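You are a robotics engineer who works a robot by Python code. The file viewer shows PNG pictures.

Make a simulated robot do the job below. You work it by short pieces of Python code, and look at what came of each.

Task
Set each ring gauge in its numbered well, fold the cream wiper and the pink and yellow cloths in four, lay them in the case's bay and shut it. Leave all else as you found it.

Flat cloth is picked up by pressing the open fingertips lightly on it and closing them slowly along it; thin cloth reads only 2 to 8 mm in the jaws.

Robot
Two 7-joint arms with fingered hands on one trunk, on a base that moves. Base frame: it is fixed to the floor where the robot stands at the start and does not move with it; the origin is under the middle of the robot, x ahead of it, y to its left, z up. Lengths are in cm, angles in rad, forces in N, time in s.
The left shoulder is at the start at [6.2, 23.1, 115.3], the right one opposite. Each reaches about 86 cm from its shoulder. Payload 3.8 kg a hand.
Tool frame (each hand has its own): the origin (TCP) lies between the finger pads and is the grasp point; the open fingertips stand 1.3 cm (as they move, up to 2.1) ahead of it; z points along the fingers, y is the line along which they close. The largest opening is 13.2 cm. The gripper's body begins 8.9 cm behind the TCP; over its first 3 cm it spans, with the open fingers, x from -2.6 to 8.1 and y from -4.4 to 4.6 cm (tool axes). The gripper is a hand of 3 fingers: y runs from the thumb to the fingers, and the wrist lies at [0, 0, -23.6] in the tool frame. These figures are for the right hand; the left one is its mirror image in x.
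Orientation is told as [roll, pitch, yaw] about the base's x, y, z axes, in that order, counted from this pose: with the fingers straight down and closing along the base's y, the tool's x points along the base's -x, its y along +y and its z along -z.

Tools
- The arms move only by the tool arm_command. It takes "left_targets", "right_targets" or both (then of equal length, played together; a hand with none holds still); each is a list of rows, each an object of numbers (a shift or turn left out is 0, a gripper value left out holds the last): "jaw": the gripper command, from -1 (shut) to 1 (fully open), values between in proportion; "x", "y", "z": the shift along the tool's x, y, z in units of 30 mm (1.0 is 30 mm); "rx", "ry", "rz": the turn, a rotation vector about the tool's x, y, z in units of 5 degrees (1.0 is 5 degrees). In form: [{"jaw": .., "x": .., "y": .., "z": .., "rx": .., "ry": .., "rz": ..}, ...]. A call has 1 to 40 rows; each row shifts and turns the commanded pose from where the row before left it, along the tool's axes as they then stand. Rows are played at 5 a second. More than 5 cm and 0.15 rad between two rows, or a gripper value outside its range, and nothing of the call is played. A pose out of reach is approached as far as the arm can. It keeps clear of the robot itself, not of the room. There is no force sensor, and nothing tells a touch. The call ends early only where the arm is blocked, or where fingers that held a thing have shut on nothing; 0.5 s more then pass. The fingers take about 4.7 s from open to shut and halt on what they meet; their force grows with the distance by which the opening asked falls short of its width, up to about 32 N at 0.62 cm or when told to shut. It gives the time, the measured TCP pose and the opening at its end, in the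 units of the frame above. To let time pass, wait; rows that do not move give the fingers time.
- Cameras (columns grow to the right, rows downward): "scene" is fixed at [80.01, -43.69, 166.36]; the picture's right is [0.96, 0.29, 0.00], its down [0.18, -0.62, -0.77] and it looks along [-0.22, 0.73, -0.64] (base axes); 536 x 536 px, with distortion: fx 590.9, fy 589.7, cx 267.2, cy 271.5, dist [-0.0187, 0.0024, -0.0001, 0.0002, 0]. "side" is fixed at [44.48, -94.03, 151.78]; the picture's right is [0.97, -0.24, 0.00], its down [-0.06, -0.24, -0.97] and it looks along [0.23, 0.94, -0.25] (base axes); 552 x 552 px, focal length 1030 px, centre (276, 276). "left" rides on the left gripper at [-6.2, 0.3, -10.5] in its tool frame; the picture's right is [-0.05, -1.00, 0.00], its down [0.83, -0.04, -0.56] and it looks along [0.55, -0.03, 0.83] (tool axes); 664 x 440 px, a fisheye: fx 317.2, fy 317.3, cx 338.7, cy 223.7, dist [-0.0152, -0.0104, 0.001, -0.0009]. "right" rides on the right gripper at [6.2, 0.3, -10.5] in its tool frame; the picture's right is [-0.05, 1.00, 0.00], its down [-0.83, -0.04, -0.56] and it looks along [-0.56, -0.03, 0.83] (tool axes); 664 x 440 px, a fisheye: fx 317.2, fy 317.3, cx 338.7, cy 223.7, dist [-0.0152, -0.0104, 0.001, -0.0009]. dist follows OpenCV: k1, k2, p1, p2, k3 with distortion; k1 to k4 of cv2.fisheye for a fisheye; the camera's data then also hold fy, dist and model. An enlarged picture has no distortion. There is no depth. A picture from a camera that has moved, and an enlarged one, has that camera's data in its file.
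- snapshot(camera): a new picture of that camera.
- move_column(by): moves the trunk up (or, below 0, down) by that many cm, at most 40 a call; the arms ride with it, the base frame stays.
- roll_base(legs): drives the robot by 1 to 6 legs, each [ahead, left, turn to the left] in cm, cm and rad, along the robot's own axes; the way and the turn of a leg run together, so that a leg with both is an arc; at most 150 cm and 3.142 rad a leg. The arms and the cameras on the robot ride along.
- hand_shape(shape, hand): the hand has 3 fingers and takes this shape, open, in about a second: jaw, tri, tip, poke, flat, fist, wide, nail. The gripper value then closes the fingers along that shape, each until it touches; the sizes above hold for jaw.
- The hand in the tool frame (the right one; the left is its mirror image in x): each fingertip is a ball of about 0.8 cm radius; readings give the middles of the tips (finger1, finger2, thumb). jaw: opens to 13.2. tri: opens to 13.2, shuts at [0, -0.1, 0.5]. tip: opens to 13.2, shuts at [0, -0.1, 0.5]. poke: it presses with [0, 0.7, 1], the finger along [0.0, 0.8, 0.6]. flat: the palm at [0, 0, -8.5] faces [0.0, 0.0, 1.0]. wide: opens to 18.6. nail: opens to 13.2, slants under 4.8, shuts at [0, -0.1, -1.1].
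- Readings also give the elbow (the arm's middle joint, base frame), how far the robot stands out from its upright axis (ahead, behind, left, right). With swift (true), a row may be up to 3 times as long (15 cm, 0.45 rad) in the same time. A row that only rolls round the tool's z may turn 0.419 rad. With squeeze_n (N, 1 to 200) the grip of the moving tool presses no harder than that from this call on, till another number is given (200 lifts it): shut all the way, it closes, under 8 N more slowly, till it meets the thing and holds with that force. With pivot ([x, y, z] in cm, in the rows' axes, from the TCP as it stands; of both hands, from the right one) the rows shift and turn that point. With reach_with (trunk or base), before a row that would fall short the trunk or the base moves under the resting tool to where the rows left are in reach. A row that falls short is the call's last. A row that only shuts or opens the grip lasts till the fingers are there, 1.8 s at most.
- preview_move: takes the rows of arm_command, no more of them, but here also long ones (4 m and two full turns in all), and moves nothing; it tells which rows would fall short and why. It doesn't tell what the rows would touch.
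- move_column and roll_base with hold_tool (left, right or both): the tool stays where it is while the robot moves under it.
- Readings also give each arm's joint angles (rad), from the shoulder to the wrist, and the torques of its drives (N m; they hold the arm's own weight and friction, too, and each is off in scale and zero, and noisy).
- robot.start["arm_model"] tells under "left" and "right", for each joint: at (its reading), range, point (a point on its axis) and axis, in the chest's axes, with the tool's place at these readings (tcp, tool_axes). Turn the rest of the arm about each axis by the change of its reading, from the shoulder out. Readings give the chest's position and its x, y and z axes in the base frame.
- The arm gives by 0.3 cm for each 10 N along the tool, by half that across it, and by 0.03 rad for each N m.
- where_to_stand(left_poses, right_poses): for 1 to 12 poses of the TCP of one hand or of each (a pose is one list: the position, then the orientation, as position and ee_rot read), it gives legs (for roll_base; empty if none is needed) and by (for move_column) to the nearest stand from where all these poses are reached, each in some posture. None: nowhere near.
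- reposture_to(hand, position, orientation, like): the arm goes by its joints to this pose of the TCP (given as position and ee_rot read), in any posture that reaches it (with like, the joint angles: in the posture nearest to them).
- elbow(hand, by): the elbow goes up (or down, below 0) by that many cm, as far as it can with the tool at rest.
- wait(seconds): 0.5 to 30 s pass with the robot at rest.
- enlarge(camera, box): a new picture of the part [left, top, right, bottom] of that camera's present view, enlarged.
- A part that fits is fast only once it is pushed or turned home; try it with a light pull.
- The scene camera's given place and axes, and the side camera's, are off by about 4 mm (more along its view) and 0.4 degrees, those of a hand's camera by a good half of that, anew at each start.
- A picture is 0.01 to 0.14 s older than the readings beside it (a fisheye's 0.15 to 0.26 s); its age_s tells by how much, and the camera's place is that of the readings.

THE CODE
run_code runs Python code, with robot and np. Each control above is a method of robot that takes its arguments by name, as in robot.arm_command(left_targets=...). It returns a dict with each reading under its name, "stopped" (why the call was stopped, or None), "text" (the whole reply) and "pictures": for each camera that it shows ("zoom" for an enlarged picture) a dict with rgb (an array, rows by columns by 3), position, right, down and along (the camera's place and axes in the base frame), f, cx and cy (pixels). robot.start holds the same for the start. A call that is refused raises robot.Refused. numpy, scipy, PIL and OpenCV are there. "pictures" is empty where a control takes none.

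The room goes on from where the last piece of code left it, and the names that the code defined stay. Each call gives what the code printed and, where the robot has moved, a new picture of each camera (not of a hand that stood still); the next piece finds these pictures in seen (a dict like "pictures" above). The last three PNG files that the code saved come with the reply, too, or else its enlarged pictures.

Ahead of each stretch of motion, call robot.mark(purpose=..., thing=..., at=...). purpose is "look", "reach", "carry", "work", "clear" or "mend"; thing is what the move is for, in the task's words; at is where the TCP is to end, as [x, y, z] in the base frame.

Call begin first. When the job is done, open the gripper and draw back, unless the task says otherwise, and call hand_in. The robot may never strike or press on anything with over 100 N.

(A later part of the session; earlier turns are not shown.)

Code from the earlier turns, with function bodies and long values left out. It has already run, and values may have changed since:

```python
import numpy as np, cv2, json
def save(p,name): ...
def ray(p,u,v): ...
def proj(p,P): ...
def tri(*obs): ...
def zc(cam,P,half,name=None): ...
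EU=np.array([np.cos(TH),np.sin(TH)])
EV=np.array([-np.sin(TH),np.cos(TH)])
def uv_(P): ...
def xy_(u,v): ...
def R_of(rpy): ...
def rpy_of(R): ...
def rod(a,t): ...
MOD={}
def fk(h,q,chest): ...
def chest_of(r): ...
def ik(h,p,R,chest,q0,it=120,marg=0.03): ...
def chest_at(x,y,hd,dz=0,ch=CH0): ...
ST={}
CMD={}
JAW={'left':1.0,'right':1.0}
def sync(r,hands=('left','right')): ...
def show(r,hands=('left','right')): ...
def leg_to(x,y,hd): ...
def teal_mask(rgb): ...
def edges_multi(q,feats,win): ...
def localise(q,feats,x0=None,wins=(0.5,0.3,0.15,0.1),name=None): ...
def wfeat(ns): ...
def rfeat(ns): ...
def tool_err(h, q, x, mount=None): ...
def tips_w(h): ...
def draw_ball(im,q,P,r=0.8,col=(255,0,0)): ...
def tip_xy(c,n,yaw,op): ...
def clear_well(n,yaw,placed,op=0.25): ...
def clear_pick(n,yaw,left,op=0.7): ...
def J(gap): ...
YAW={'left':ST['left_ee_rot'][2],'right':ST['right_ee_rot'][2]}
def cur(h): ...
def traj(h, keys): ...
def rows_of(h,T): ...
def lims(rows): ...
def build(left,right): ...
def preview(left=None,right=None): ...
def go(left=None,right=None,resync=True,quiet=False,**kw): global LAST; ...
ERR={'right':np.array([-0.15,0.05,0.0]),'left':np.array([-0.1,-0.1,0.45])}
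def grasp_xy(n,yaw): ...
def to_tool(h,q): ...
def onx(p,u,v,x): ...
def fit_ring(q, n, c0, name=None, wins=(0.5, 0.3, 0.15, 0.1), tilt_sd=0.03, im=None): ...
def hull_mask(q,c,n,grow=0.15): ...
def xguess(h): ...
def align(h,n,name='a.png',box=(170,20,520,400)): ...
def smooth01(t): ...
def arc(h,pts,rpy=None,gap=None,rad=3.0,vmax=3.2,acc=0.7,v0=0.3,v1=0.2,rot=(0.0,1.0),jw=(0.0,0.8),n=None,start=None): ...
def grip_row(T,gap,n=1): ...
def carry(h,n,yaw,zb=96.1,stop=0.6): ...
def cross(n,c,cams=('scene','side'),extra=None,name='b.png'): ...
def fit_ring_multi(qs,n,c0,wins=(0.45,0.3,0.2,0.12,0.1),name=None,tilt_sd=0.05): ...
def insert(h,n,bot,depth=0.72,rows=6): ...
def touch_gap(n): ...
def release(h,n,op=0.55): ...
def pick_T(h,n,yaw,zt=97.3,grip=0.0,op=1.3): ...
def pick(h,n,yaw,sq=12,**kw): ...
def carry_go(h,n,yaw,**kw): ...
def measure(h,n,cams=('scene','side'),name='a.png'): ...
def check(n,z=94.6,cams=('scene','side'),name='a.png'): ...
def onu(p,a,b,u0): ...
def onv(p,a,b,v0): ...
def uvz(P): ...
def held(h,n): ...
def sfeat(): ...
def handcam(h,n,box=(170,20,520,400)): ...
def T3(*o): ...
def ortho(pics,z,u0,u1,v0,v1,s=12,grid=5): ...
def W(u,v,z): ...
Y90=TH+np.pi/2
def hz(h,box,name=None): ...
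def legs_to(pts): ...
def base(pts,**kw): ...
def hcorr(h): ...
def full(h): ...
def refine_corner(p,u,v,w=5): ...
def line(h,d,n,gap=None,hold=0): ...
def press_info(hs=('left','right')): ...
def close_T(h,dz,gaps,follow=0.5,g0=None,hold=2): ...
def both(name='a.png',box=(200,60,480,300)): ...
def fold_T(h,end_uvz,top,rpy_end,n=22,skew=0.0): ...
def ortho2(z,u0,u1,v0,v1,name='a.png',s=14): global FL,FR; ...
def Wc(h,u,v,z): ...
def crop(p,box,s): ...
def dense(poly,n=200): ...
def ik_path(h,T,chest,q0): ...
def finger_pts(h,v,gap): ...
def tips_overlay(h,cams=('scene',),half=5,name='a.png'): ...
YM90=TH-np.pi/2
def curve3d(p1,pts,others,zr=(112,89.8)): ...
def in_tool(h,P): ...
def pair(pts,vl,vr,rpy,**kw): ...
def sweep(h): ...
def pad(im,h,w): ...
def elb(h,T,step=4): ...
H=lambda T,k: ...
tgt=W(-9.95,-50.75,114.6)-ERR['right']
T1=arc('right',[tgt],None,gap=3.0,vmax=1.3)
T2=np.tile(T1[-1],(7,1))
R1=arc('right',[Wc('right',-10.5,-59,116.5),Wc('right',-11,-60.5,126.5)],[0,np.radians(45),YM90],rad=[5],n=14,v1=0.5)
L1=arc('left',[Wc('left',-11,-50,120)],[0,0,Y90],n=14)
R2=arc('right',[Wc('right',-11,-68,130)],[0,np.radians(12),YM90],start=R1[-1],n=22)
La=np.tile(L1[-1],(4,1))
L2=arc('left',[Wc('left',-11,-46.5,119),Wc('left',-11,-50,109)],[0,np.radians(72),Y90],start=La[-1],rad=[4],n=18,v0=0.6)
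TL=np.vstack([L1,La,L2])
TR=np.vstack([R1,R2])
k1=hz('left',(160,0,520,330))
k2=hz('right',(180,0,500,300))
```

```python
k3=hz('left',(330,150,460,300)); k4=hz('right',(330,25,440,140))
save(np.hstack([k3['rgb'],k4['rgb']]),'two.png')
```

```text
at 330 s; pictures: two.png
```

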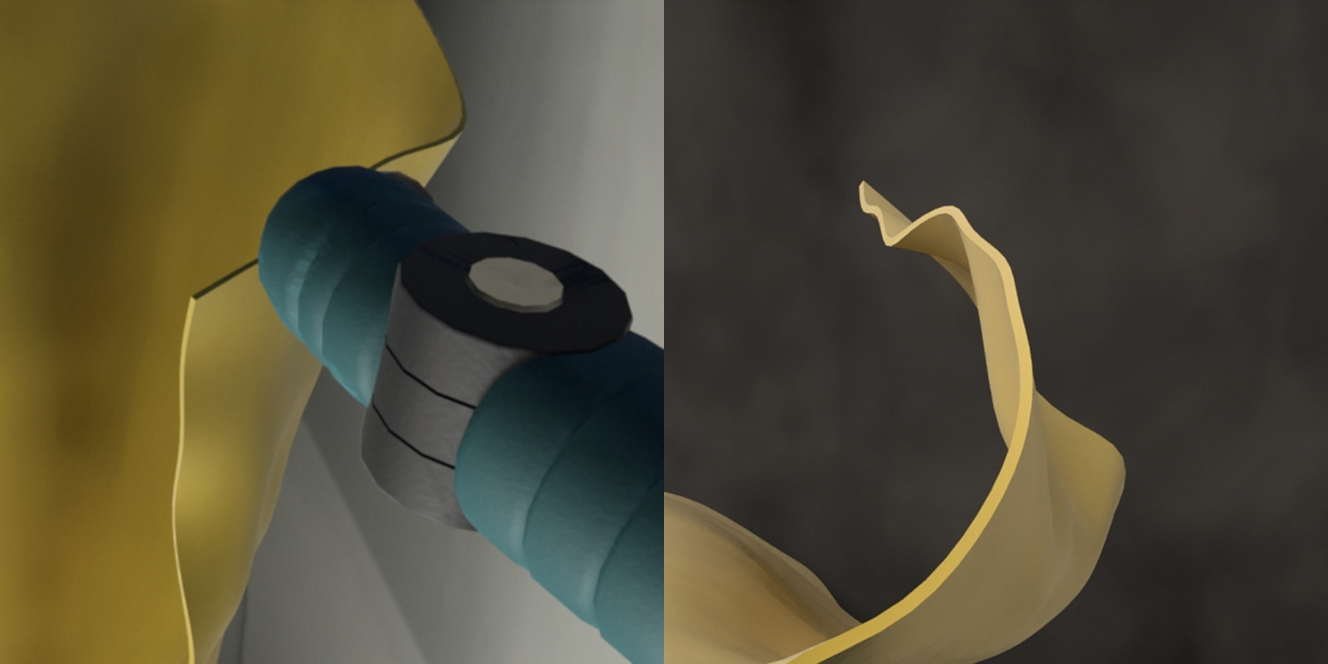

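```python
print('D',T3((k3,193,298),(k4,863-664,181)))
print('bend',T3((k3,464,120),(k4,1125-664,470)))
edge_r=[(863-664,181),(862-664,205),(876-664,211),(889-664,243),(920-664,218),(950-664,207),(1002-664,258),(1027-664,350),(1020-664,440)]
# vertical edge: rays of the left picture against the curve of the right one
def c3(p1,pts,p2,poly,t0=8,t1=45):
    for a,b in pts:
        o,d=ray(p1,a,b); ts=np.linspace(t0,t1,1500); P=o+np.outer(ts,d); uv=proj(p2,P); Dn=dense(poly,400)
        c=np.min(np.linalg.norm(uv[:,None]-Dn[None],axis=2),1); i=np.argmin(c); print((a,b),uvz(P[i]),round(c[i],1))
c3(k3,[(185,350),(181,440),(175,510),(191,640)],k4,edge_r,t0=18,t1=30)
c3(k3,[(225,280),(256,262),(375,166),(430,146)],k4,[(863-664,181),(912-664,222),(975-664,300),(1035-664,392),(1115-664,447),(1125-664,470)],t0=18,t1=40)
```

```text
D (array([ -8.68, -59.  , 111.82]), [0.06, 0.06])
bend (array([ -2.83, -64.28, 109.27]), [0.06, 0.06])
(185, 350) [ -8.74 -59.55 112.9 ] 1.3
(181, 440) [ -8.64 -59.94 114.71] 0.3
(175, 510) [ -8.57 -60.56 116.36] 0.1
(191, 640) [ -8.04 -60.72 119.17] 0.4
(225, 280) [ -8.19 -59.25 111.55] 0.3
(256, 262) [ -7.63 -59.63 111.3 ] 0.2
(375, 166) [ -5.04 -62.51 110.  ] 0.2
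(430, 146) [ -3.79 -63.36 109.69] 0.2
at 330 s; pictures: none, as the robot has not moved
```

```python
rp=[0,np.radians(71),Y90+np.radians(24)]; Rg=R_of(rp)
G=Wc('left',-7.35,-60.6,112.95)
robot.mark(purpose='reach',thing='yellow cloth',at=list(map(float,G)))
TL=arc('left',[G-6*Rg[:,2],G],rp,gap=3.4,rad=[2.5],rot=(0,0.65),vmax=1.6)
elb('left',TL,5)
r=go(left=H(TL,2))
k3=hz('left',(230,100,450,300)); k4=hz('right',(320,0,450,130))
save(np.hstack([k3['rgb'],k4['rgb']]),'two.png')
```

```text
left 4 [ 1.51  1.98 -0.99  2.48 -0.26  0.31  0.54] 3.99 elb [-36.24  -9.95 124.48] wr [-16.22 -31.94 121.3 ]
left 9 [-0.3   2.19  0.82  2.45 -0.59 -0.02  1.01] 0.0 elb [-30.47 -14.56 129.37] wr [-16.71 -39.54 120.37]
left 10 [-0.32  2.21  0.84  2.44 -0.57 -0.03  0.99] 0.0 elb [-30.05 -14.9  129.57] wr [-16.55 -39.9  120.23]
t 335.1 stopped None
left [63.2, -57.69, 112.53] [0.0, 1.238, 2.122] gap 3.29 tips [[-1.17, 2.48, 0.52], [1.21, 2.47, 0.63], [0.01, -2.66, 0.4]] q [-0.386, 2.194, 0.916, 2.435, 0.382, -0.021, 0.028] elb [34.7, -15.5, 128.9]
at 335 s; pictures: scene, left, side, two.png
```

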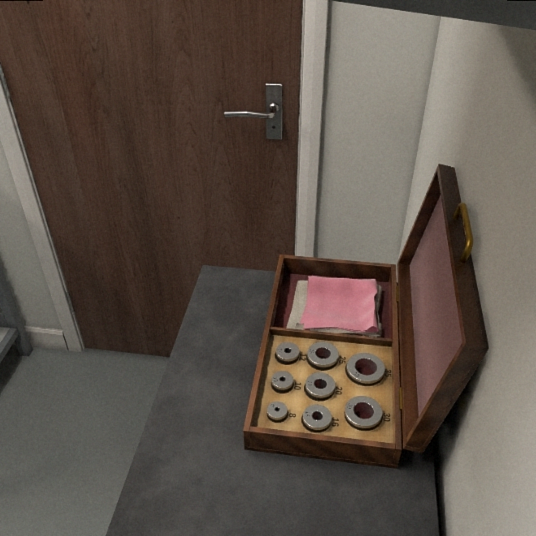

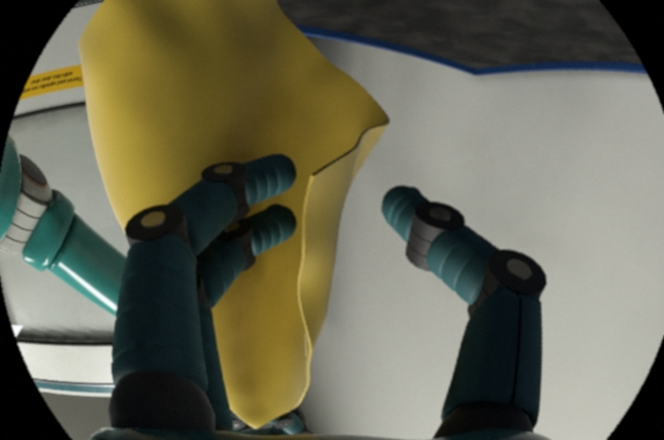

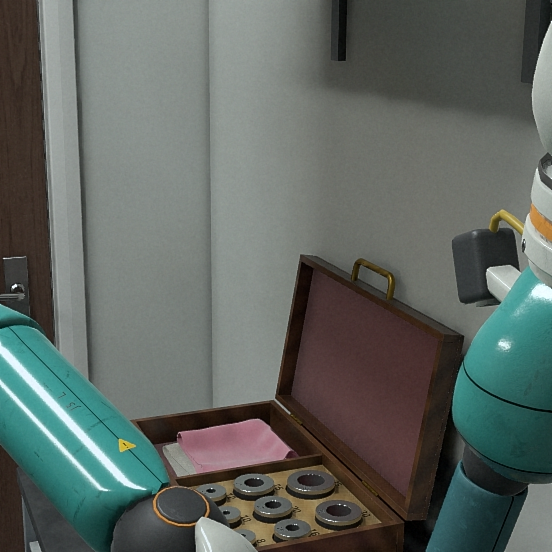

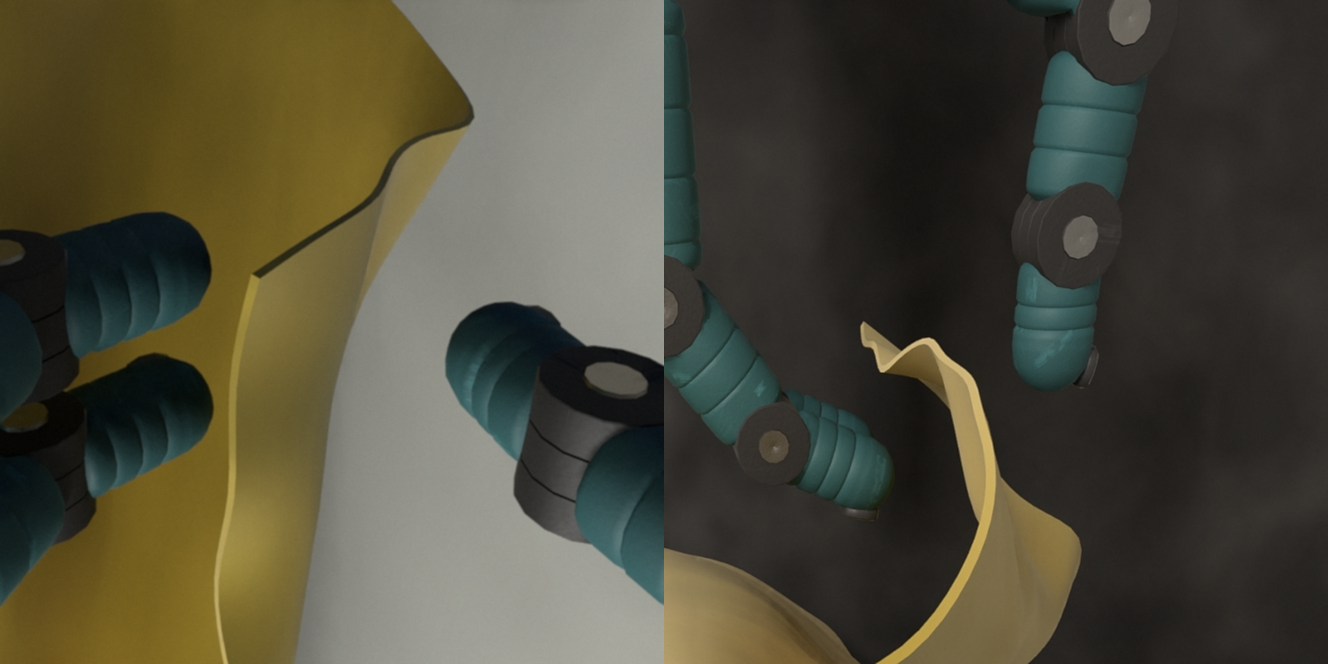

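```python
P,e=tri((k3,254,277),(k4,863-664,322)); print(uvz(P),e,(P-ERR['left']-np.array(ST['left_position']))@R_of(ST['left_ee_rot']))
s=np.r_[cur('left'),JAW['left']]
T2=np.tile(s,(8,1)); T2[:,6]=[J(g) for g in (2.7,2.0,1.4,0.8,0.3,0,0,0)]
r=go(left=T2,squeeze_n=25)
k3=hz('left',(230,100,450,300)); k4=hz('right',(300,0,460,160))
save(np.hstack([k3['rgb'],k4['rgb']]),'two.png')
```

```text
[ -8.94 -59.11 111.72] [0.0, 0.0] [-1.82  0.84 -1.5 ]
t 338.1 stopped None
left [63.22, -57.7, 112.52] [0.0, 1.238, 2.122] gap 0.22 tips [[-1.16, 0.51, 0.27], [1.22, 0.43, 0.33], [0.05, -0.6, 0.21]] q [-0.387, 2.194, 0.918, 2.435, 0.382, -0.021, 0.028] elb [34.7, -15.5, 128.9]
at 338 s; pictures: scene, left, side, two.png
```

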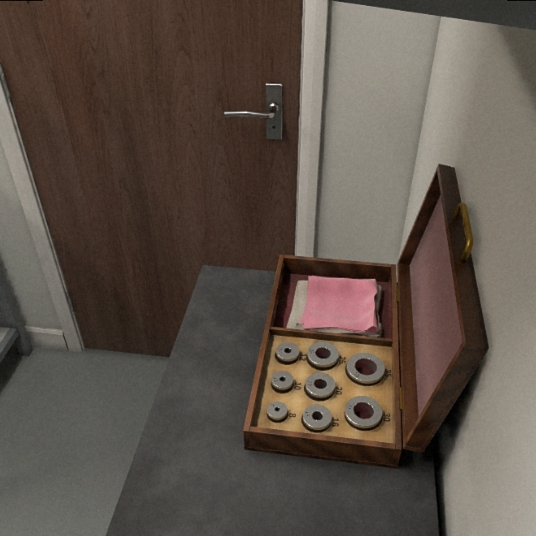

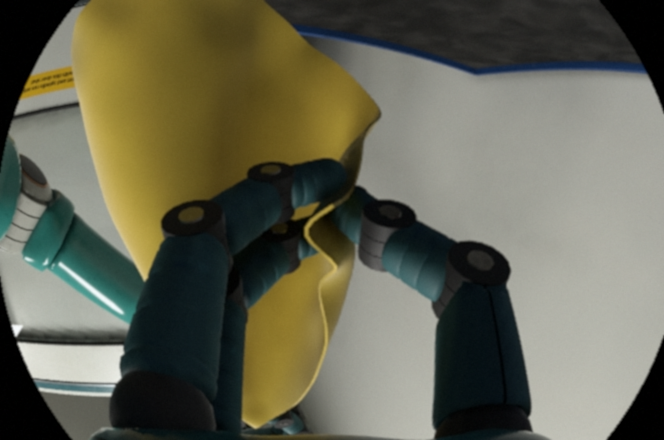

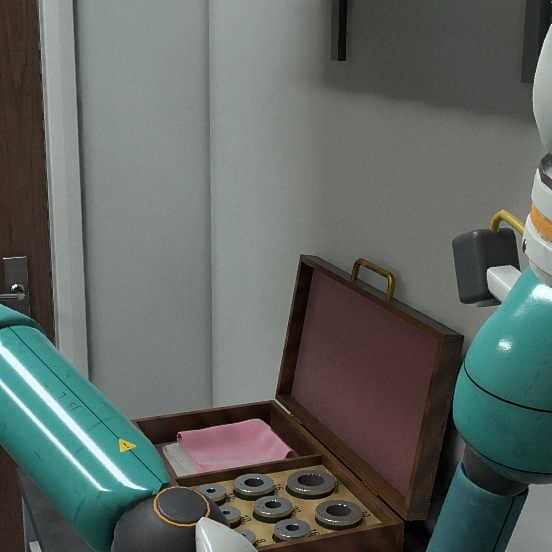

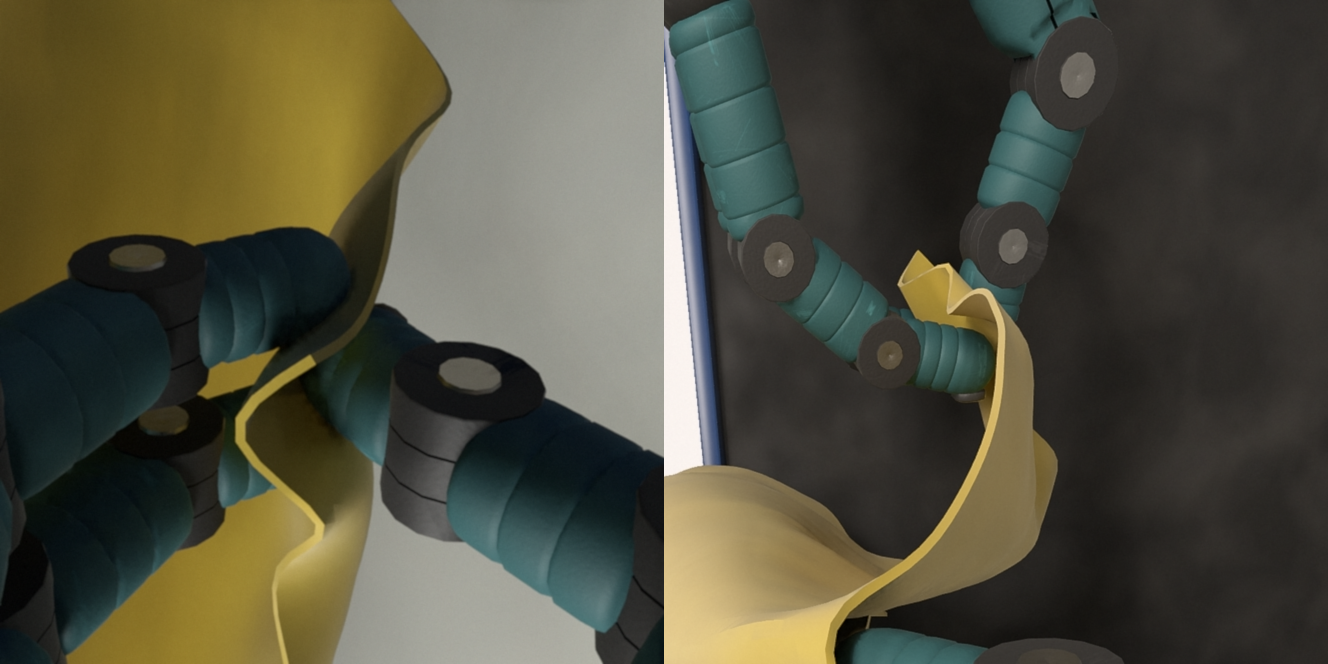

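```python
n=22
TL=arc('left',[Wc('left',-10,-55.5,119),Wc('left',-21.5,-55.5,125)],[0,0,Y90],rad=[5],n=n,rot=(0,0.9))
TR=arc('right',[Wc('right',-12.5,-72,129),Wc('right',-21.5,-75.5,125)],[0,0,YM90],rad=[4],n=n)
print(np.round(np.linalg.norm(TL[:,:3]+ERR['left']-TR[:,:3]-ERR['right'],axis=1),1))
elb('left',TL,3)
preview(left=TL,right=TR)
```

```text
[18.8 18.7 18.6 18.5 18.5 18.5 18.7 18.9 19.1 19.2 19.2 19.2 19.2 19.2 19.3 19.4 19.6 19.7 19.8 19.9 20.  20. ]
left 2 [0.02 2.27 0.57 2.41 0.3  0.12 0.21] 0.0 elb [-32.07 -16.13 132.45] wr [-16.03 -39.48 122.86]
left 5 [ 0.15  2.27  0.59  2.28 -0.32  0.47  0.92] 0.0 elb [-33.53 -16.33 133.34] wr [-14.95 -39.35 129.  ]
left 8 [-0.04  2.27  1.    2.09 -0.52  0.96  1.18] 0.0 elb [-32.05 -16.75 133.14] wr [-14.8  -40.92 136.69]
left 11 [-0.23  2.39  1.39  1.94 -0.58  1.36  1.31] 0.0 elb [-29.26 -19.77 134.66] wr [-16.45 -45.57 142.7 ]
left 14 [-0.24  2.54  1.52  1.83 -0.57  1.62  1.36] 0.43 elb [-27.86 -23.76 136.93] wr [-18.45 -50.61 146.13]
left 17 [-0.21  2.54  1.56  1.78 -0.55  1.76  1.38] 5.83 elb [-28.47 -23.8  137.31] wr [-19.95 -50.12 148.67]
left 20 [-0.18  2.54  1.57  1.78 -0.52  1.79  1.39] 6.68 elb [-28.99 -23.83 137.61] wr [-20.99 -50.1  149.44]
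left 21 [-0.17  2.54  1.57  1.78 -0.52  1.79  1.4 ] 6.66 elb [-29.06 -23.83 137.65] wr [-21.13 -50.11 149.52]
{'left_targets': (22, array([1.63, 0.1 ])), 'right_targets': (22, array([1.17, 0.01]))}
left hand would fall short: row 16, 17, 18, 19 (row 16: joint 2 at its end (1 is at the shoulder); short by 0.6 cm and 0.052 rad; another posture of the arm reaches the last pose; with reach_with the robot looks for a place from which the rows are in reach)
left fingertips at the last pose, as now bent (base frame): [[47.8, -53.5, 124.3], [48.3, -55.9, 124.3], [49.0, -54.6, 124.5]]
right fingertips at the last pose, as now bent (base frame): [[52.0, -73.4, 124.6], [51.9, -75.8, 124.8], [51.2, -74.7, 125.0]]
at 340 s; pictures: scene, side
```

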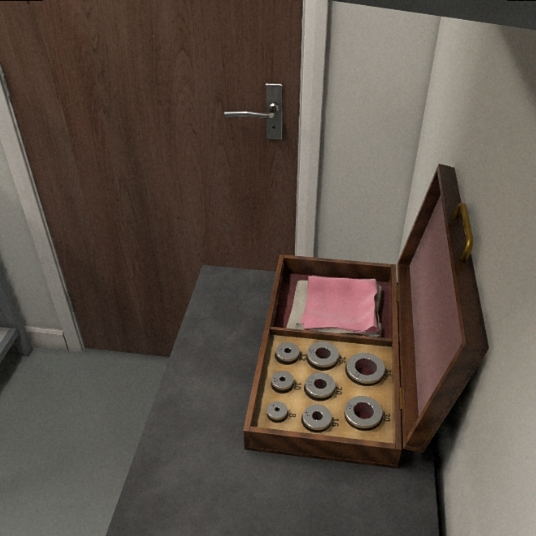

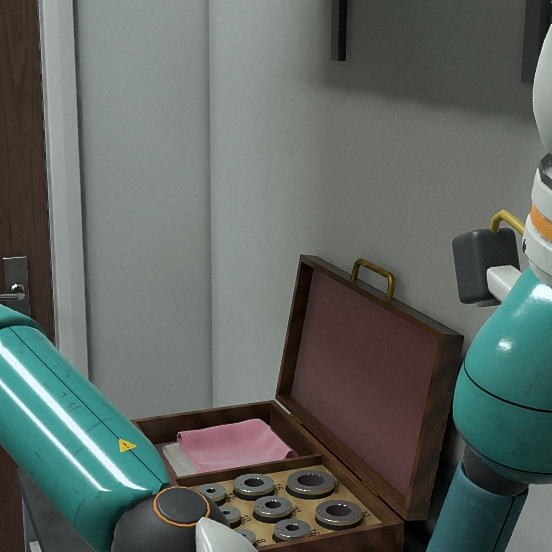

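```python
ch=chest_of(ST); q=np.array(ST['left_joint angles'])
print(MOD['left']['lo'],MOD['left']['hi'])
pp,RR,a,pt=fk('left',q,ch)
print('axes',np.round(a,2)); print('pts',[uvz(p) for p in pt])
for q2 in np.arange(1.6,2.6,0.1):
    qq=q.copy(); qq[1]=q2; _,_,a,pt=fk('left',qq,ch); print(round(q2,2),round(a[0]@a[2],3),uvz(pt[3]))
# self-motion family
p,R=CMD['left']; sols=[]
rng=np.random.default_rng(0)
for i in range(150):
    q0=rng.uniform(MOD['left']['lo'],MOD['left']['hi'])
    s,e,pt=ik('left',p,R,ch,q0,it=80)
    if e<0.05: sols.append(np.r_[s,uvz(pt[3])])
sols=np.array(sorted(sols,key=lambda s:s[0])); print(np.round(sols[::max(1,len(sols)//30)],2))
```

```text
[-1.15 -0.4  -2.57  0.03 -2.86 -2.01 -3.  ] [2.97 2.57 2.57 2.51 2.86 2.01 3.  ]
axes [[ 0.02 -0.96 -0.28]
 [ 0.73  0.21 -0.65]
 [-0.19 -0.85 -0.49]
 [ 0.19  0.46 -0.87]
 [-0.48  0.81  0.33]
 [-0.15  0.29 -0.94]
 [-0.5   0.8   0.33]]
pts [array([-41.92, -46.6 , 112.51]), array([-42.52, -39.74, 112.91]), array([-39.52, -31.85, 117.64]), array([-29.82, -14.6 , 128.88]), array([-23.73, -22.23, 126.87]), array([-16.42, -39.92, 120.26]), array([-14.34, -44.67, 118.46])]
1.6 0.964 [-41.79  -7.52 116.06]
1.7 0.986 [-39.67  -7.97 118.46]
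1.8 0.998 [-37.57  -8.73 120.79]
1.9 1.0 [-35.5   -9.8  123.03]
2.0 0.992 [-33.49 -11.16 125.16]
2.1 0.974 [-31.55 -12.81 127.15]
2.2 0.946 [-29.71 -14.73 128.99]
2.3 0.909 [-27.99 -16.89 130.66]
2.4 0.863 [-26.39 -19.28 132.13]
2.5 0.808 [-24.95 -21.88 133.41]
[[ -0.63   2.16   1.17   2.43  -1.78   0.08   2.15 -29.35 -13.78 126.99]
 [ -0.63   2.16   1.17   2.43  -1.78   0.08   2.15 -29.35 -13.78 127.01]
 [ -0.63   2.16   1.17   2.43  -1.78   0.08   2.15 -29.35 -13.79 127.02]
 [ -0.61   2.16   1.15   2.43  -1.78   0.08   2.16 -29.37 -13.82 127.11]
 [ -0.57   2.17   1.11   2.43   1.32  -0.07  -0.94 -29.46 -13.95 127.43]
 [ -0.57   2.17   1.1    2.43   1.32  -0.06  -0.94 -29.46 -13.96 127.45]
 [ -0.55   2.17   1.09   2.43   1.3   -0.06  -0.92 -29.49 -14.   127.57]
 [ -0.55   2.17   1.08   2.43   1.3   -0.06  -0.91 -29.5  -14.01 127.59]
 [ -0.49   2.18   1.03   2.43   1.2   -0.04  -0.81 -29.61 -14.19 128.01]
 [ -0.43   2.18   0.96   2.43   0.94  -0.03  -0.54 -29.73 -14.41 128.49]
 [ -0.42   2.19   0.95   2.43   0.86  -0.02  -0.46 -29.75 -14.45 128.57]
 [ -0.39   2.19   0.92   2.43   0.51  -0.02  -0.1  -29.82 -14.56 128.82]
 [ -0.39   2.19   0.92   2.43   0.39  -0.02   0.02 -29.84 -14.59 128.88]
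 [ -0.36   2.2    0.89   2.44  -0.22  -0.02   0.63 -29.9  -14.72 129.13]
 [ -0.31   2.21   0.83   2.44  -0.92  -0.03   1.34 -30.03 -14.95 129.59]
 [ -0.29   2.22   0.81   2.44  -1.05  -0.03   1.48 -30.08 -15.05 129.78]
 [ -0.29   2.22   0.81   2.44  -1.05  -0.03   1.48 -30.08 -15.05 129.78]
 [ -0.29   2.22   0.81   2.44  -1.08  -0.04   1.5  -30.09 -15.07 129.82]
 [ -0.28   2.22   0.8    2.44  -1.13  -0.04   1.55 -30.12 -15.13 129.92]
 [ -0.27   2.22   0.8    2.44  -1.14  -0.04   1.56 -30.13 -15.14 129.95]
 [ -0.26   2.22   0.78   2.44   1.96   0.05  -1.53 -30.16 -15.21 130.08]
 [ -0.22   2.23   0.74   2.44   1.86   0.06  -1.43 -30.28 -15.45 130.5 ]]
at 340 s; pictures: none, as the robot has not moved
```

```python
qs=np.array(ST['left_joint angles']); PR=CMD['right'][0]
def simj(qa,qb,n=12,pr=True):
    out=[]
    for t in np.linspace(0,1,n+1):
        pp,RR,a,pt=fk('left',qa+(qb-qa)*t,ch); out.append((pp,RR,pt))
        if pr: print(round(t,2),uvz(pp),'z-axis',np.round(np.r_[RR[:2,2]@EU,RR[:2,2]@EV,RR[2,2]],2),'dist',round(np.linalg.norm(pp-PR),1),'elb',uvz(pt[3]))
    return out
for tg,rp in [((-11,-50,122),[0,0,Y90]),((-11,-52,118),[0,np.radians(40),Y90]),((-8,-55,116),[0,np.radians(60),Y90])]:
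    qb,e,pt=ik('left',Wc('left',*tg),R_of(rp),ch,[2.4,1.4,-1.6,2.0,-0.8,1.5,1.2]); print(tg,np.round(qb,2),round(e,2)); simj(qs,qb,8)
```

```text
(-11, -50, 122) [ 2.65  1.25 -1.49  1.85 -0.78  1.81  1.25] 0.02
0.0 [ -7.44 -60.37 112.54] z-axis [ 0.38 -0.87 -0.33] dist 19.4 elb [-29.82 -14.6  128.88]
0.12 [ -6.94 -57.18 118.27] z-axis [ 0.35 -0.91 -0.23] dist 16.5 elb [-33.51 -12.4  127.79]
0.25 [ -7.99 -54.51 122.16] z-axis [ 0.27 -0.95 -0.17] dist 15.9 elb [-34.97 -10.53 124.92]
0.38 [ -9.71 -53.08 123.76] z-axis [ 0.13 -0.98 -0.17] dist 16.2 elb [-33.72  -9.56 121.75]
0.5 [-11.45 -53.09 123.39] z-axis [-0.04 -0.97 -0.25] dist 16.3 elb [-30.21  -9.9  119.86]
0.62 [-12.85 -53.94 121.73] z-axis [-0.2  -0.88 -0.43] dist 16.5 elb [-25.67 -11.74 120.39]
0.75 [-13.41 -54.36 119.73] z-axis [-0.27 -0.69 -0.67] dist 17.3 elb [-21.77 -14.91 123.74]
0.88 [-12.67 -53.12 118.96] z-axis [-0.2  -0.38 -0.9 ] dist 18.6 elb [-20.14 -18.98 129.44]
1.0 [-11.11 -49.71 121.57] z-axis [ 0. -0. -1.] dist 20.2 elb [-21.93 -23.31 136.24]
(-11, -52, 118) [ 2.09  1.65 -1.1   2.13 -0.66  1.23  1.06] 0.0
0.0 [ -7.44 -60.37 112.54] z-axis [ 0.38 -0.87 -0.33] dist 19.4 elb [-29.82 -14.6  128.88]
0.12 [ -7.28 -58.31 116.14] z-axis [ 0.36 -0.89 -0.28] dist 17.3 elb [-32.64 -13.32 128.85]
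0.25 [ -7.82 -56.36 118.93] z-axis [ 0.32 -0.91 -0.25] dist 16.4 elb [-34.6  -12.01 127.71]
0.38 [ -8.78 -54.77 120.65] z-axis [ 0.26 -0.93 -0.25] dist 16.4 elb [-35.35 -10.89 125.96]
0.5 [ -9.85 -53.73 121.27] z-axis [ 0.18 -0.94 -0.28] dist 16.8 elb [-34.83 -10.15 124.17]
0.62 [-10.8  -53.23 120.93] z-axis [ 0.1  -0.93 -0.35] dist 17.4 elb [-33.22  -9.96 122.93]
0.75 [-11.44 -53.02 119.92] z-axis [ 0.03 -0.88 -0.47] dist 18.1 elb [-30.95 -10.39 122.7 ]
0.88 [-11.6  -52.69 118.62] z-axis [-0.01 -0.79 -0.61] dist 19.1 elb [-28.6  -11.43 123.73]
1.0 [-11.11 -51.71 117.58] z-axis [ 0.   -0.64 -0.77] dist 20.5 elb [-26.8  -12.97 126.02]
(-8, -55, 116) [ 1.95  1.7  -1.26  2.17 -0.43  0.84  0.67] 0.0
0.0 [ -7.44 -60.37 112.54] z-axis [ 0.38 -0.87 -0.33] dist 19.4 elb [-29.82 -14.6  128.88]
0.12 [ -6.18 -57.65 114.92] z-axis [ 0.4  -0.87 -0.29] dist 18.9 elb [-32.45 -13.4  128.86]
0.25 [ -5.52 -55.24 116.99] z-axis [ 0.4  -0.88 -0.26] dist 19.0 elb [-34.36 -12.15 127.85]
0.38 [ -5.37 -53.46 118.45] z-axis [ 0.38 -0.9  -0.23] dist 19.4 elb [-35.26 -11.04 126.23]
0.5 [ -5.58 -52.54 119.15] z-axis [ 0.33 -0.92 -0.22] dist 19.6 elb [-35.06 -10.24 124.46]
0.62 [ -6.05 -52.51 119.11] z-axis [ 0.26 -0.94 -0.24] dist 19.6 elb [-33.84  -9.89 123.04]
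0.75 [ -6.71 -53.18 118.41] z-axis [ 0.17 -0.94 -0.29] dist 19.3 elb [-31.92 -10.05 122.37]
0.88 [ -7.46 -54.11 117.18] z-axis [ 0.07 -0.92 -0.38] dist 19.2 elb [-29.71 -10.74 122.72]
1.0 [ -8.11 -54.71 115.58] z-axis [ 0.   -0.87 -0.5 ] dist 19.8 elb [-27.73 -11.9  124.19]
at 340 s; pictures: none, as the robot has not moved
```

```python
tg=Wc('left',-11,-51.5,123.5)
qb,e,pt=ik('left',tg,R_of([0,0,Y90]),ch,[2.4,1.4,-1.6,2.0,-0.8,1.5,1.2]); print(np.round(qb,2),e); o=simj(qs,qb,8)
robot.mark(purpose='work',thing='yellow cloth',at=list(map(float,tg)))
r=robot.reposture_to(hand='left',position=list(map(float,tg)),orientation=[0.0,0.0,float(Y90)],like=list(map(float,qb)))
sync(r,('left',)); YAW['left']=Y90; show(r)
k3=full('left'); k4=full('right'); save(np.hstack([k3['rgb'],k4['rgb']]),'two.png')
```

```text
[ 2.68  1.19 -1.49  1.79 -0.76  1.82  1.26] 0.01880080117366352
0.0 [ -7.44 -60.37 112.54] z-axis [ 0.38 -0.87 -0.33] dist 19.4 elb [-29.82 -14.6  128.88]
0.12 [ -6.66 -56.96 118.69] z-axis [ 0.36 -0.91 -0.22] dist 16.4 elb [-33.59 -12.29 127.63]
0.25 [ -7.57 -54.12 122.91] z-axis [ 0.27 -0.95 -0.15] dist 16.0 elb [-34.95 -10.37 124.54]
0.38 [ -9.2  -52.69 124.73] z-axis [ 0.13 -0.98 -0.14] dist 16.3 elb [-33.44  -9.46 121.21]
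0.5 [-10.9  -52.93 124.51] z-axis [-0.05 -0.97 -0.22] dist 16.1 elb [-29.57 -10.   119.33]
0.62 [-12.34 -54.21 122.95] z-axis [-0.21 -0.89 -0.4 ] dist 15.6 elb [-24.72 -12.14 120.1 ]
0.75 [-13.03 -55.14 121.01] z-axis [-0.29 -0.7  -0.66] dist 15.9 elb [-20.72 -15.7  123.87]
0.88 [-12.46 -54.32 120.3 ] z-axis [-0.21 -0.39 -0.9 ] dist 16.9 elb [-19.3  -20.17 130.03]
1.0 [-11.11 -51.21 123.07] z-axis [ 0. -0. -1.] dist 18.2 elb [-21.59 -24.87 137.19]
Traceback (most recent call last):
  File "code139", line 4, in <module>
    r=robot.reposture_to(hand='left',position=list(map(float,tg)),orientation=[0.0,0.0,float(Y90)],like=list(map(float,qb)))
Refused: it found no way there; nothing moved
at 340 s; pictures: scene, side
```

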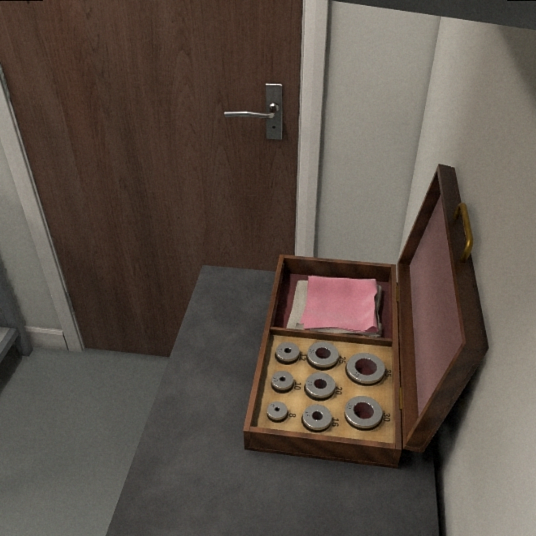

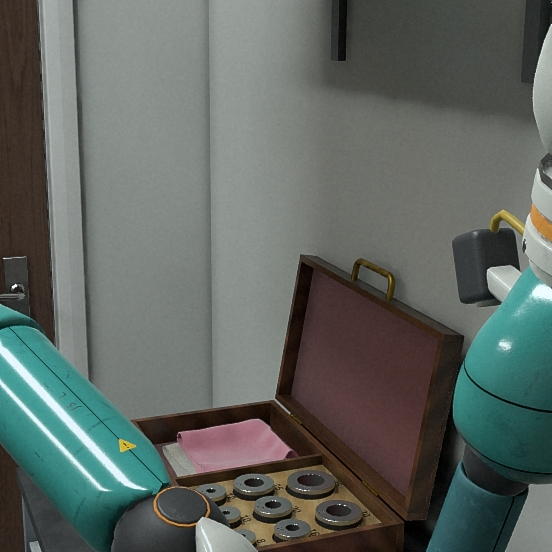

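```python
def pv(T):
    T_,a=build(T,None); t=robot.preview_move(**a)['text']; return t.split('\n')[0][:170]
def chain(h,keys,ns):
    T=[];s=None
    for (p,rp),n in zip(keys,ns):
        t=arc(h,[Wc(h,*p)],rp,n=n,start=s,v0=1,v1=1); s=t[-1]; T.append(t)
    return np.vstack(T)
d=np.radians
for via,pit in [((-11,-50,109),72),((-15,-51,113),72),((-17,-52,116),72),((-19,-52,118),72),((-19,-53,120),80),((-17,-51,110),72),((-21,-52,114),70),((-21,-48,114),55)]:
    T=chain('left',[(via,[0,d(pit),Y90]),((-21.5,-55.5,124),[0,0,Y90]),((12,-55.5,101),[0,0,Y90])],[10,16,14])
    print(via,pit,pv(T))
```

```text
(-11, -50, 109) 72 left hand would fall short: row 24, 25, 26, 28, 29, 30, 31, 32, 33, 34, 35, 36, 37, 38, 39, 40 (row 24: joint 2 at its end (1 is at the shoulder); short by 0.7 cm and 0.0
(-15, -51, 113) 72 left hand would fall short: row 24, 25, 26, 28, 29, 30, 31, 32, 33, 34, 35, 36, 37, 38, 39, 40 (row 24: joint 2 at its end (1 is at the shoulder); short by 0.6 cm and 0.0
(-17, -52, 116) 72 left hand would fall short: row 24, 25, 28, 29, 30, 31, 32, 33, 34, 35, 36, 37, 38, 39, 40 (row 24: joint 2 at its end (1 is at the shoulder); short by 0.4 cm and 0.052 r
(-19, -52, 118) 72 left hand would fall short: row 24, 25, 28, 29, 30, 31, 32, 33, 34, 35, 36, 37, 38, 39, 40 (row 24: joint 2 at its end (1 is at the shoulder); short by 0.3 cm and 0.052 r
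(-19, -53, 120) 80 left hand would fall short: row 24, 28, 29, 30, 31, 32, 33, 34, 35, 36, 37, 38, 39, 40 (row 24: joint 2 at its end (1 is at the shoulder); short by 0.2 cm and 0.07 rad; a
(-17, -51, 110) 72 left hand would fall short: row 24, 25, 26, 28, 29, 30, 31, 32, 33, 34, 35, 36, 37, 38, 39, 40 (row 24: joint 2 at its end (1 is at the shoulder); short by 0.5 cm and 0.0
(-21, -52, 114) 70 left hand would fall short: row 24, 25, 28, 29, 30, 31, 32, 33, 34, 35, 36, 37, 38, 39, 40 (row 24: joint 2 at its end (1 is at the shoulder); short by 0.4 cm and 0.052 r
(-21, -48, 114) 55 left hand would fall short: row 24, 25, 26, 28, 29, 30, 31, 32, 33, 34, 35, 36, 37, 38, 39, 40 (row 24: joint 2 at its end (1 is at the shoulder); short by 0.5 cm and 0.0
at 340 s; pictures: scene, side
```

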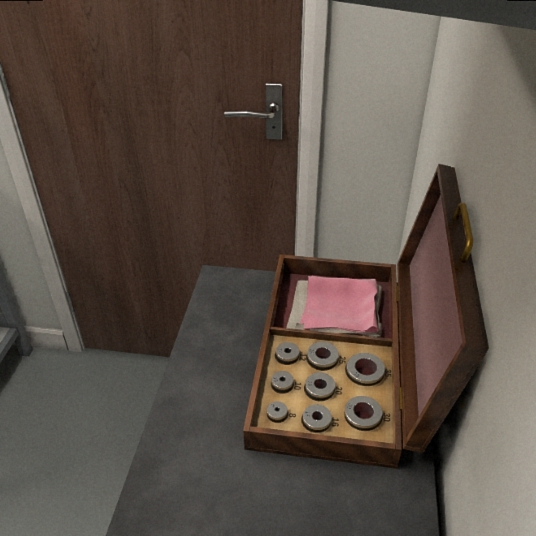

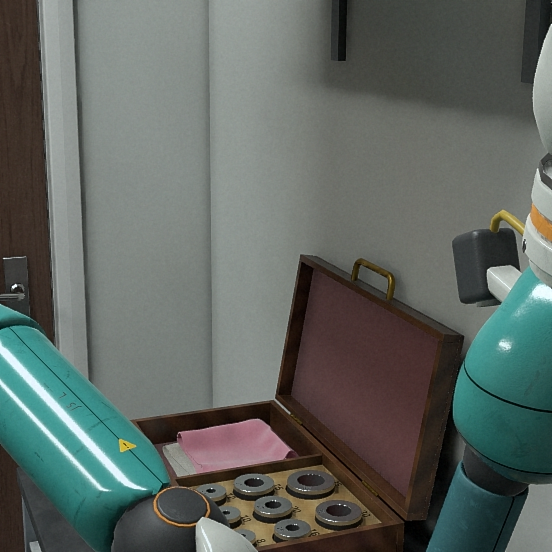

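```python
import time, itertools
t0=time.time(); res=[]
def via_of(wr,pit,yaw):
    R=R_of([0,d(pit),Y90+d(yaw)]); P=W(*wr)+23.6*R[:,2]; return tuple(uvz(P)),[0,d(pit),Y90+d(yaw)]
for wu,wv,wz in itertools.product((-12,-18,-24),(-28,-22),(108,116,126,136)):
    pit=80 if wz<=108 else (70 if wz<130 else 45)
    via,rp=via_of((wu,wv,wz),pit,0)
    T=chain('left',[(via,rp),((-14,-54,122),[0,0,Y90]),((12,-55.5,101),[0,0,Y90])],[12,16,12])
    try: s=pv(T)
    except Exception as e: s=repr(e)
    print((wu,wv,wz),np.round(via,0),s[:110])
print(time.time()-t0)
```

```text
(-12, -28, 108) [-12. -51. 104.] left hand would fall short: row 26, 27, 28, 29, 30, 31, 32, 33, 34, 35, 36, 37, 38, 39, 40 (row 26: joint 2 at
(-12, -28, 116) [-12. -50. 108.] left hand would fall short: row 26, 27, 28, 29, 30, 31, 32, 33, 34, 35, 36, 37, 38, 39, 40 (row 26: joint 2 at
(-12, -28, 126) [-12. -50. 118.] left hand would fall short: row 26, 29, 30, 31, 32, 33, 34, 35, 36, 37, 38, 39, 40 (row 26: joint 2 at its end
(-12, -28, 136) [-12. -45. 119.] left hand would fall short: row 26, 27, 28, 30, 31, 32, 33, 34, 35, 36, 37, 38, 39, 40 (row 26: joint 2 at its
(-12, -22, 108) [-12. -45. 104.] left hand would fall short: row 26, 27, 28, 29, 30, 31, 32, 33, 34, 35, 36, 37, 38, 39, 40 (row 26: joint 2 at
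(-12, -22, 116) [-12. -44. 108.] left hand would fall short: row 26, 27, 28, 30, 31, 32, 33, 34, 35, 36, 37, 38, 39, 40 (row 26: joint 2 at its
(-12, -22, 126) [-12. -44. 118.] left hand would fall short: row 26, 27, 28, 29, 30, 31, 32, 33, 34, 35, 36, 37, 38, 39, 40 (row 26: joint 2 at
(-12, -22, 136) [-12. -39. 119.] left hand would fall short: row 26, 27, 28, 30, 31, 32, 33, 34, 35, 36, 37, 38, 39, 40 (row 26: joint 2 at its
(-18, -28, 108) [-18. -51. 104.] left hand would fall short: row 26, 27, 28, 29, 30, 31, 32, 33, 34, 35, 36, 37, 38, 39, 40 (row 26: joint 2 at
(-18, -28, 116) [-18. -50. 108.] left hand would fall short: row 26, 27, 28, 29, 30, 31, 32, 33, 34, 35, 36, 37, 38, 39, 40 (row 26: joint 2 at
(-18, -28, 126) [-18. -50. 118.] left hand would fall short: row 26, 27, 29, 30, 31, 32, 33, 34, 35, 36, 37, 38, 39, 40 (row 26: joint 2 at its
(-18, -28, 136) [-18. -45. 119.] left hand would fall short: row 26, 27, 28, 29, 30, 31, 32, 33, 34, 35, 36, 37, 38, 39, 40 (row 26: joint 2 at
(-18, -22, 108) [-18. -45. 104.] left hand would fall short: row 26, 27, 28, 29, 30, 31, 32, 33, 34, 35, 36, 37, 38, 39, 40 (row 26: joint 2 at
(-18, -22, 116) [-18. -44. 108.] left hand would fall short: row 26, 27, 28, 30, 31, 32, 33, 34, 35, 36, 37, 38, 39, 40 (row 26: joint 2 at its
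(-18, -22, 126) [-18. -44. 118.] left hand would fall short: row 26, 27, 28, 30, 31, 32, 33, 34, 35, 36, 37, 38, 39, 40 (row 26: joint 2 at its
(-18, -22, 136) [-18. -39. 119.] left hand would fall short: row 26, 27, 28, 30, 31, 32, 33, 34, 35, 36, 37, 38, 39, 40 (row 26: joint 2 at its
(-24, -28, 108) [-24. -51. 104.] left hand would fall short: row 4, 5, 6, 7, 8, 9, 10, 11, 12, 22, 23, 24, 25, 26, 27, 28, 29, 30, 31, 32, 33, 
(-24, -28, 116) [-24. -50. 108.] left hand would fall short: row 5, 6, 7, 8, 10, 12, 23, 24, 25, 26, 27, 28, 29, 30, 31, 32, 33, 34, 35, 36, 37
(-24, -28, 126) [-24. -50. 118.] left hand would fall short: row 26, 27, 30, 31, 32, 33, 34, 35, 36, 37, 38, 39, 40 (row 26: joint 2 at its end
(-24, -28, 136) [-24. -45. 119.] every row is in reach
(-24, -22, 108) [-24. -45. 104.] left hand would fall short: row 4, 5, 26, 27, 28, 29, 30, 31, 32, 33, 34, 35, 36, 37, 38, 39, 40 (row 4: joint
(-24, -22, 116) [-24. -44. 108.] left hand would fall short: row 26, 27, 28, 30, 31, 32, 33, 34, 35, 36, 37, 38, 39, 40 (row 26: joint 2 at its
(-24, -22, 126) [-24. -44. 118.] left hand would fall short: row 26, 27, 28, 30, 31, 32, 33, 34, 35, 36, 37, 38, 39, 40 (row 26: joint 2 at its
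(-24, -22, 136) [-24. -39. 119.] every row is in reach
7.130572319030762
at 340 s; pictures: scene, side
```

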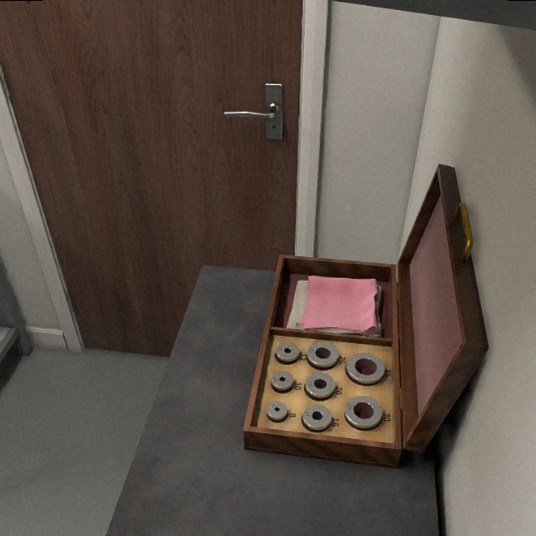

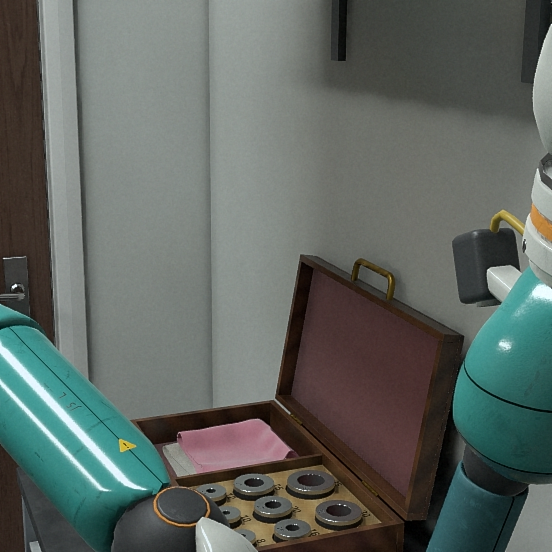

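```python
def plan(u,v,z,pit,n1=16,n2=12):
    L1=arc('left',[Wc('left',-11,-55,118.5),Wc('left',u,v,z)],[0,d(pit),Y90],rad=[5],n=n1,v1=0.6)
    R1=arc('right',[Wc('right',-12.5,-69,128.5),Wc('right',u,v-19.3,z+3)],[0,0,YM90],rad=[4],n=n1,v1=0.6)
    L2=arc('left',[Wc('left',-21.5,-55.5,117)],[0,0,Y90],n=n2,start=L1[-1],v0=0.6)
    R2=arc('right',[Wc('right',-21.5,-75.5,117)],[0,0,YM90],n=n2,start=R1[-1],v0=0.6)
    return np.vstack([L1,L2]),np.vstack([R1,R2])
for u,v,z,pit in itertools.product((-22,-24,-26),(-50,-47,-44),(121,124),(45,30,60)):
    TL,TR=plan(u,v,z,pit)
    L3=arc('left',[Wc('left',12,-55.5,101)],[0,0,Y90],n=12,start=TL[-1],v0=2,v1=2)
    try: s=pv(np.vstack([TL,L3]))
    except Exception as e: s=repr(e)
    print((u,v,z,pit),s[:70])
```

```text
(-22, -50, 121, 45) left hand would fall short: row 27, 29, 30, 31, 32, 33, 34, 35, 36, 37
(-22, -50, 121, 30) left hand would fall short: row 27, 29, 30, 31, 32, 33, 34, 35, 36, 37
(-22, -50, 121, 60) left hand would fall short: row 29, 30, 31, 32, 33, 34, 35, 36, 37, 38
(-22, -50, 124, 45) left hand would fall short: row 27, 29, 30, 31, 32, 33, 34, 35, 36, 37
(-22, -50, 124, 30) left hand would fall short: row 27, 29, 30, 31, 32, 33, 34, 35, 36, 37
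(-22, -50, 124, 60) left hand would fall short: row 27, 29, 30, 31, 32, 33, 34, 35, 36, 37
(-22, -47, 121, 45) left hand would fall short: row 27, 29, 30, 31, 32, 33, 34, 35, 36, 37
(-22, -47, 121, 30) left hand would fall short: row 27, 29, 30, 31, 32, 33, 34, 35, 36, 37
(-22, -47, 121, 60) left hand would fall short: row 30, 31, 32, 33, 34, 35, 36, 37, 38, 39
(-22, -47, 124, 45) left hand would fall short: row 27, 29, 30, 31, 32, 33, 34, 35, 36, 37
(-22, -47, 124, 30) left hand would fall short: row 27, 30, 31, 32, 33, 34, 35, 36, 37, 38
(-22, -47, 124, 60) left hand would fall short: row 29, 30, 31, 32, 33, 34, 35, 36, 37, 38
(-22, -44, 121, 45) left hand would fall short: row 27, 29, 30, 31, 32, 33, 34, 35, 36, 37
(-22, -44, 121, 30) left hand would fall short: row 27, 29, 30, 31, 32, 33, 34, 35, 36, 37
(-22, -44, 121, 60) every row is in reach
(-22, -44, 124, 45) left hand would fall short: row 27, 29, 30, 31, 32, 33, 34, 35, 36, 37
(-22, -44, 124, 30) left hand would fall short: row 27, 29, 30, 31, 32, 33, 34, 35, 36, 37
(-22, -44, 124, 60) every row is in reach
(-24, -50, 121, 45) left hand would fall short: row 27, 30, 31, 32, 33, 34, 35, 36, 37, 38
(-24, -50, 121, 30) left hand would fall short: row 29, 30, 31, 32, 33, 34, 35, 36, 37, 38
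(-24, -50, 121, 60) left hand would fall short: row 30, 31, 32, 33, 34, 35, 36, 37, 38, 39
(-24, -50, 124, 45) left hand would fall short: row 27, 29, 30, 31, 32, 33, 34, 35, 36, 37
(-24, -50, 124, 30) left hand would fall short: row 27, 29, 30, 31, 32, 33, 34, 35, 36, 37
(-24, -50, 124, 60) left hand would fall short: row 29, 30, 31, 32, 33, 34, 35, 36, 37, 38
(-24, -47, 121, 45) left hand would fall short: row 27, 29, 30, 31, 32, 33, 34, 35, 36, 37
(-24, -47, 121, 30) left hand would fall short: row 27, 30, 31, 32, 33, 34, 35, 36, 37, 38
(-24, -47, 121, 60) left hand would fall short: row 30, 31, 32, 33, 34, 35, 36, 37, 38, 39
(-24, -47, 124, 45) left hand would fall short: row 27, 29, 30, 31, 32, 33, 34, 35, 36, 37
(-24, -47, 124, 30) left hand would fall short: row 27, 30, 31, 32, 33, 34, 35, 36, 37, 38
(-24, -47, 124, 60) left hand would fall short: row 30, 31, 32, 33, 34, 35, 36, 37, 38, 39
(-24, -44, 121, 45) left hand would fall short: row 27, 30, 31, 32, 33, 34, 35, 36, 37, 38
(-24, -44, 121, 30) left hand would fall short: row 27, 30, 31, 32, 33, 34, 35, 36, 37, 38
(-24, -44, 121, 60) every row is in reach
(-24, -44, 124, 45) left hand would fall short: row 27, 30, 31, 32, 33, 34, 35, 36, 37, 38
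(-24, -44, 124, 30) left hand would fall short: row 27, 30, 31, 32, 33, 34, 35, 36, 37, 38
(-24, -44, 124, 60) every row is in reach
(-26, -50, 121, 45) left hand would fall short: row 27, 30, 31, 32, 33, 34, 35, 36, 37, 38
(-26, -50, 121, 30) left hand would fall short: row 27, 29, 30, 31, 32, 33, 34, 35, 36, 37
(-26, -50, 121, 60) left hand would fall short: row 29, 30, 31, 32, 33, 34, 35, 36, 37, 38
(-26, -50, 124, 45) left hand would fall short: row 27, 30, 31, 32, 33, 34, 35, 36, 37, 38
(-26, -50, 124, 30) left hand would fall short: row 27, 29, 30, 31, 32, 33, 34, 35, 36, 37
(-26, -50, 124, 60) left hand would fall short: row 29, 30, 31, 32, 33, 34, 35, 36, 37, 38
(-26, -47, 121, 45) left hand would fall short: row 27, 29, 30, 31, 32, 33, 34, 35, 36, 37
(-26, -47, 121, 30) left hand would fall short: row 27, 29, 30, 31, 32, 33, 34, 35, 36, 37
(-26, -47, 121, 60) every row is in reach
(-26, -47, 124, 45) left hand would fall short: row 27, 29, 30, 31, 32, 33, 34, 35, 36, 37
(-26, -47, 124, 30) left hand would fall short: row 27, 30, 31, 32, 33, 34, 35, 36, 37, 38
(-26, -47, 124, 60) every row is in reach
(-26, -44, 121, 45) left hand would fall short: row 27, 29, 30, 31, 32, 33, 34, 35, 36, 37
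(-26, -44, 121, 30) left hand would fall short: row 27, 30, 31, 32, 33, 34, 35, 36, 37, 38
(-26, -44, 121, 60) every row is in reach
(-26, -44, 124, 45) every row is in reach
(-26, -44, 124, 30) left hand would fall short: row 27, 30, 31, 32, 33, 34, 35, 36, 37, 38
(-26, -44, 124, 60) every row is in reach
at 340 s; pictures: scene, side
```

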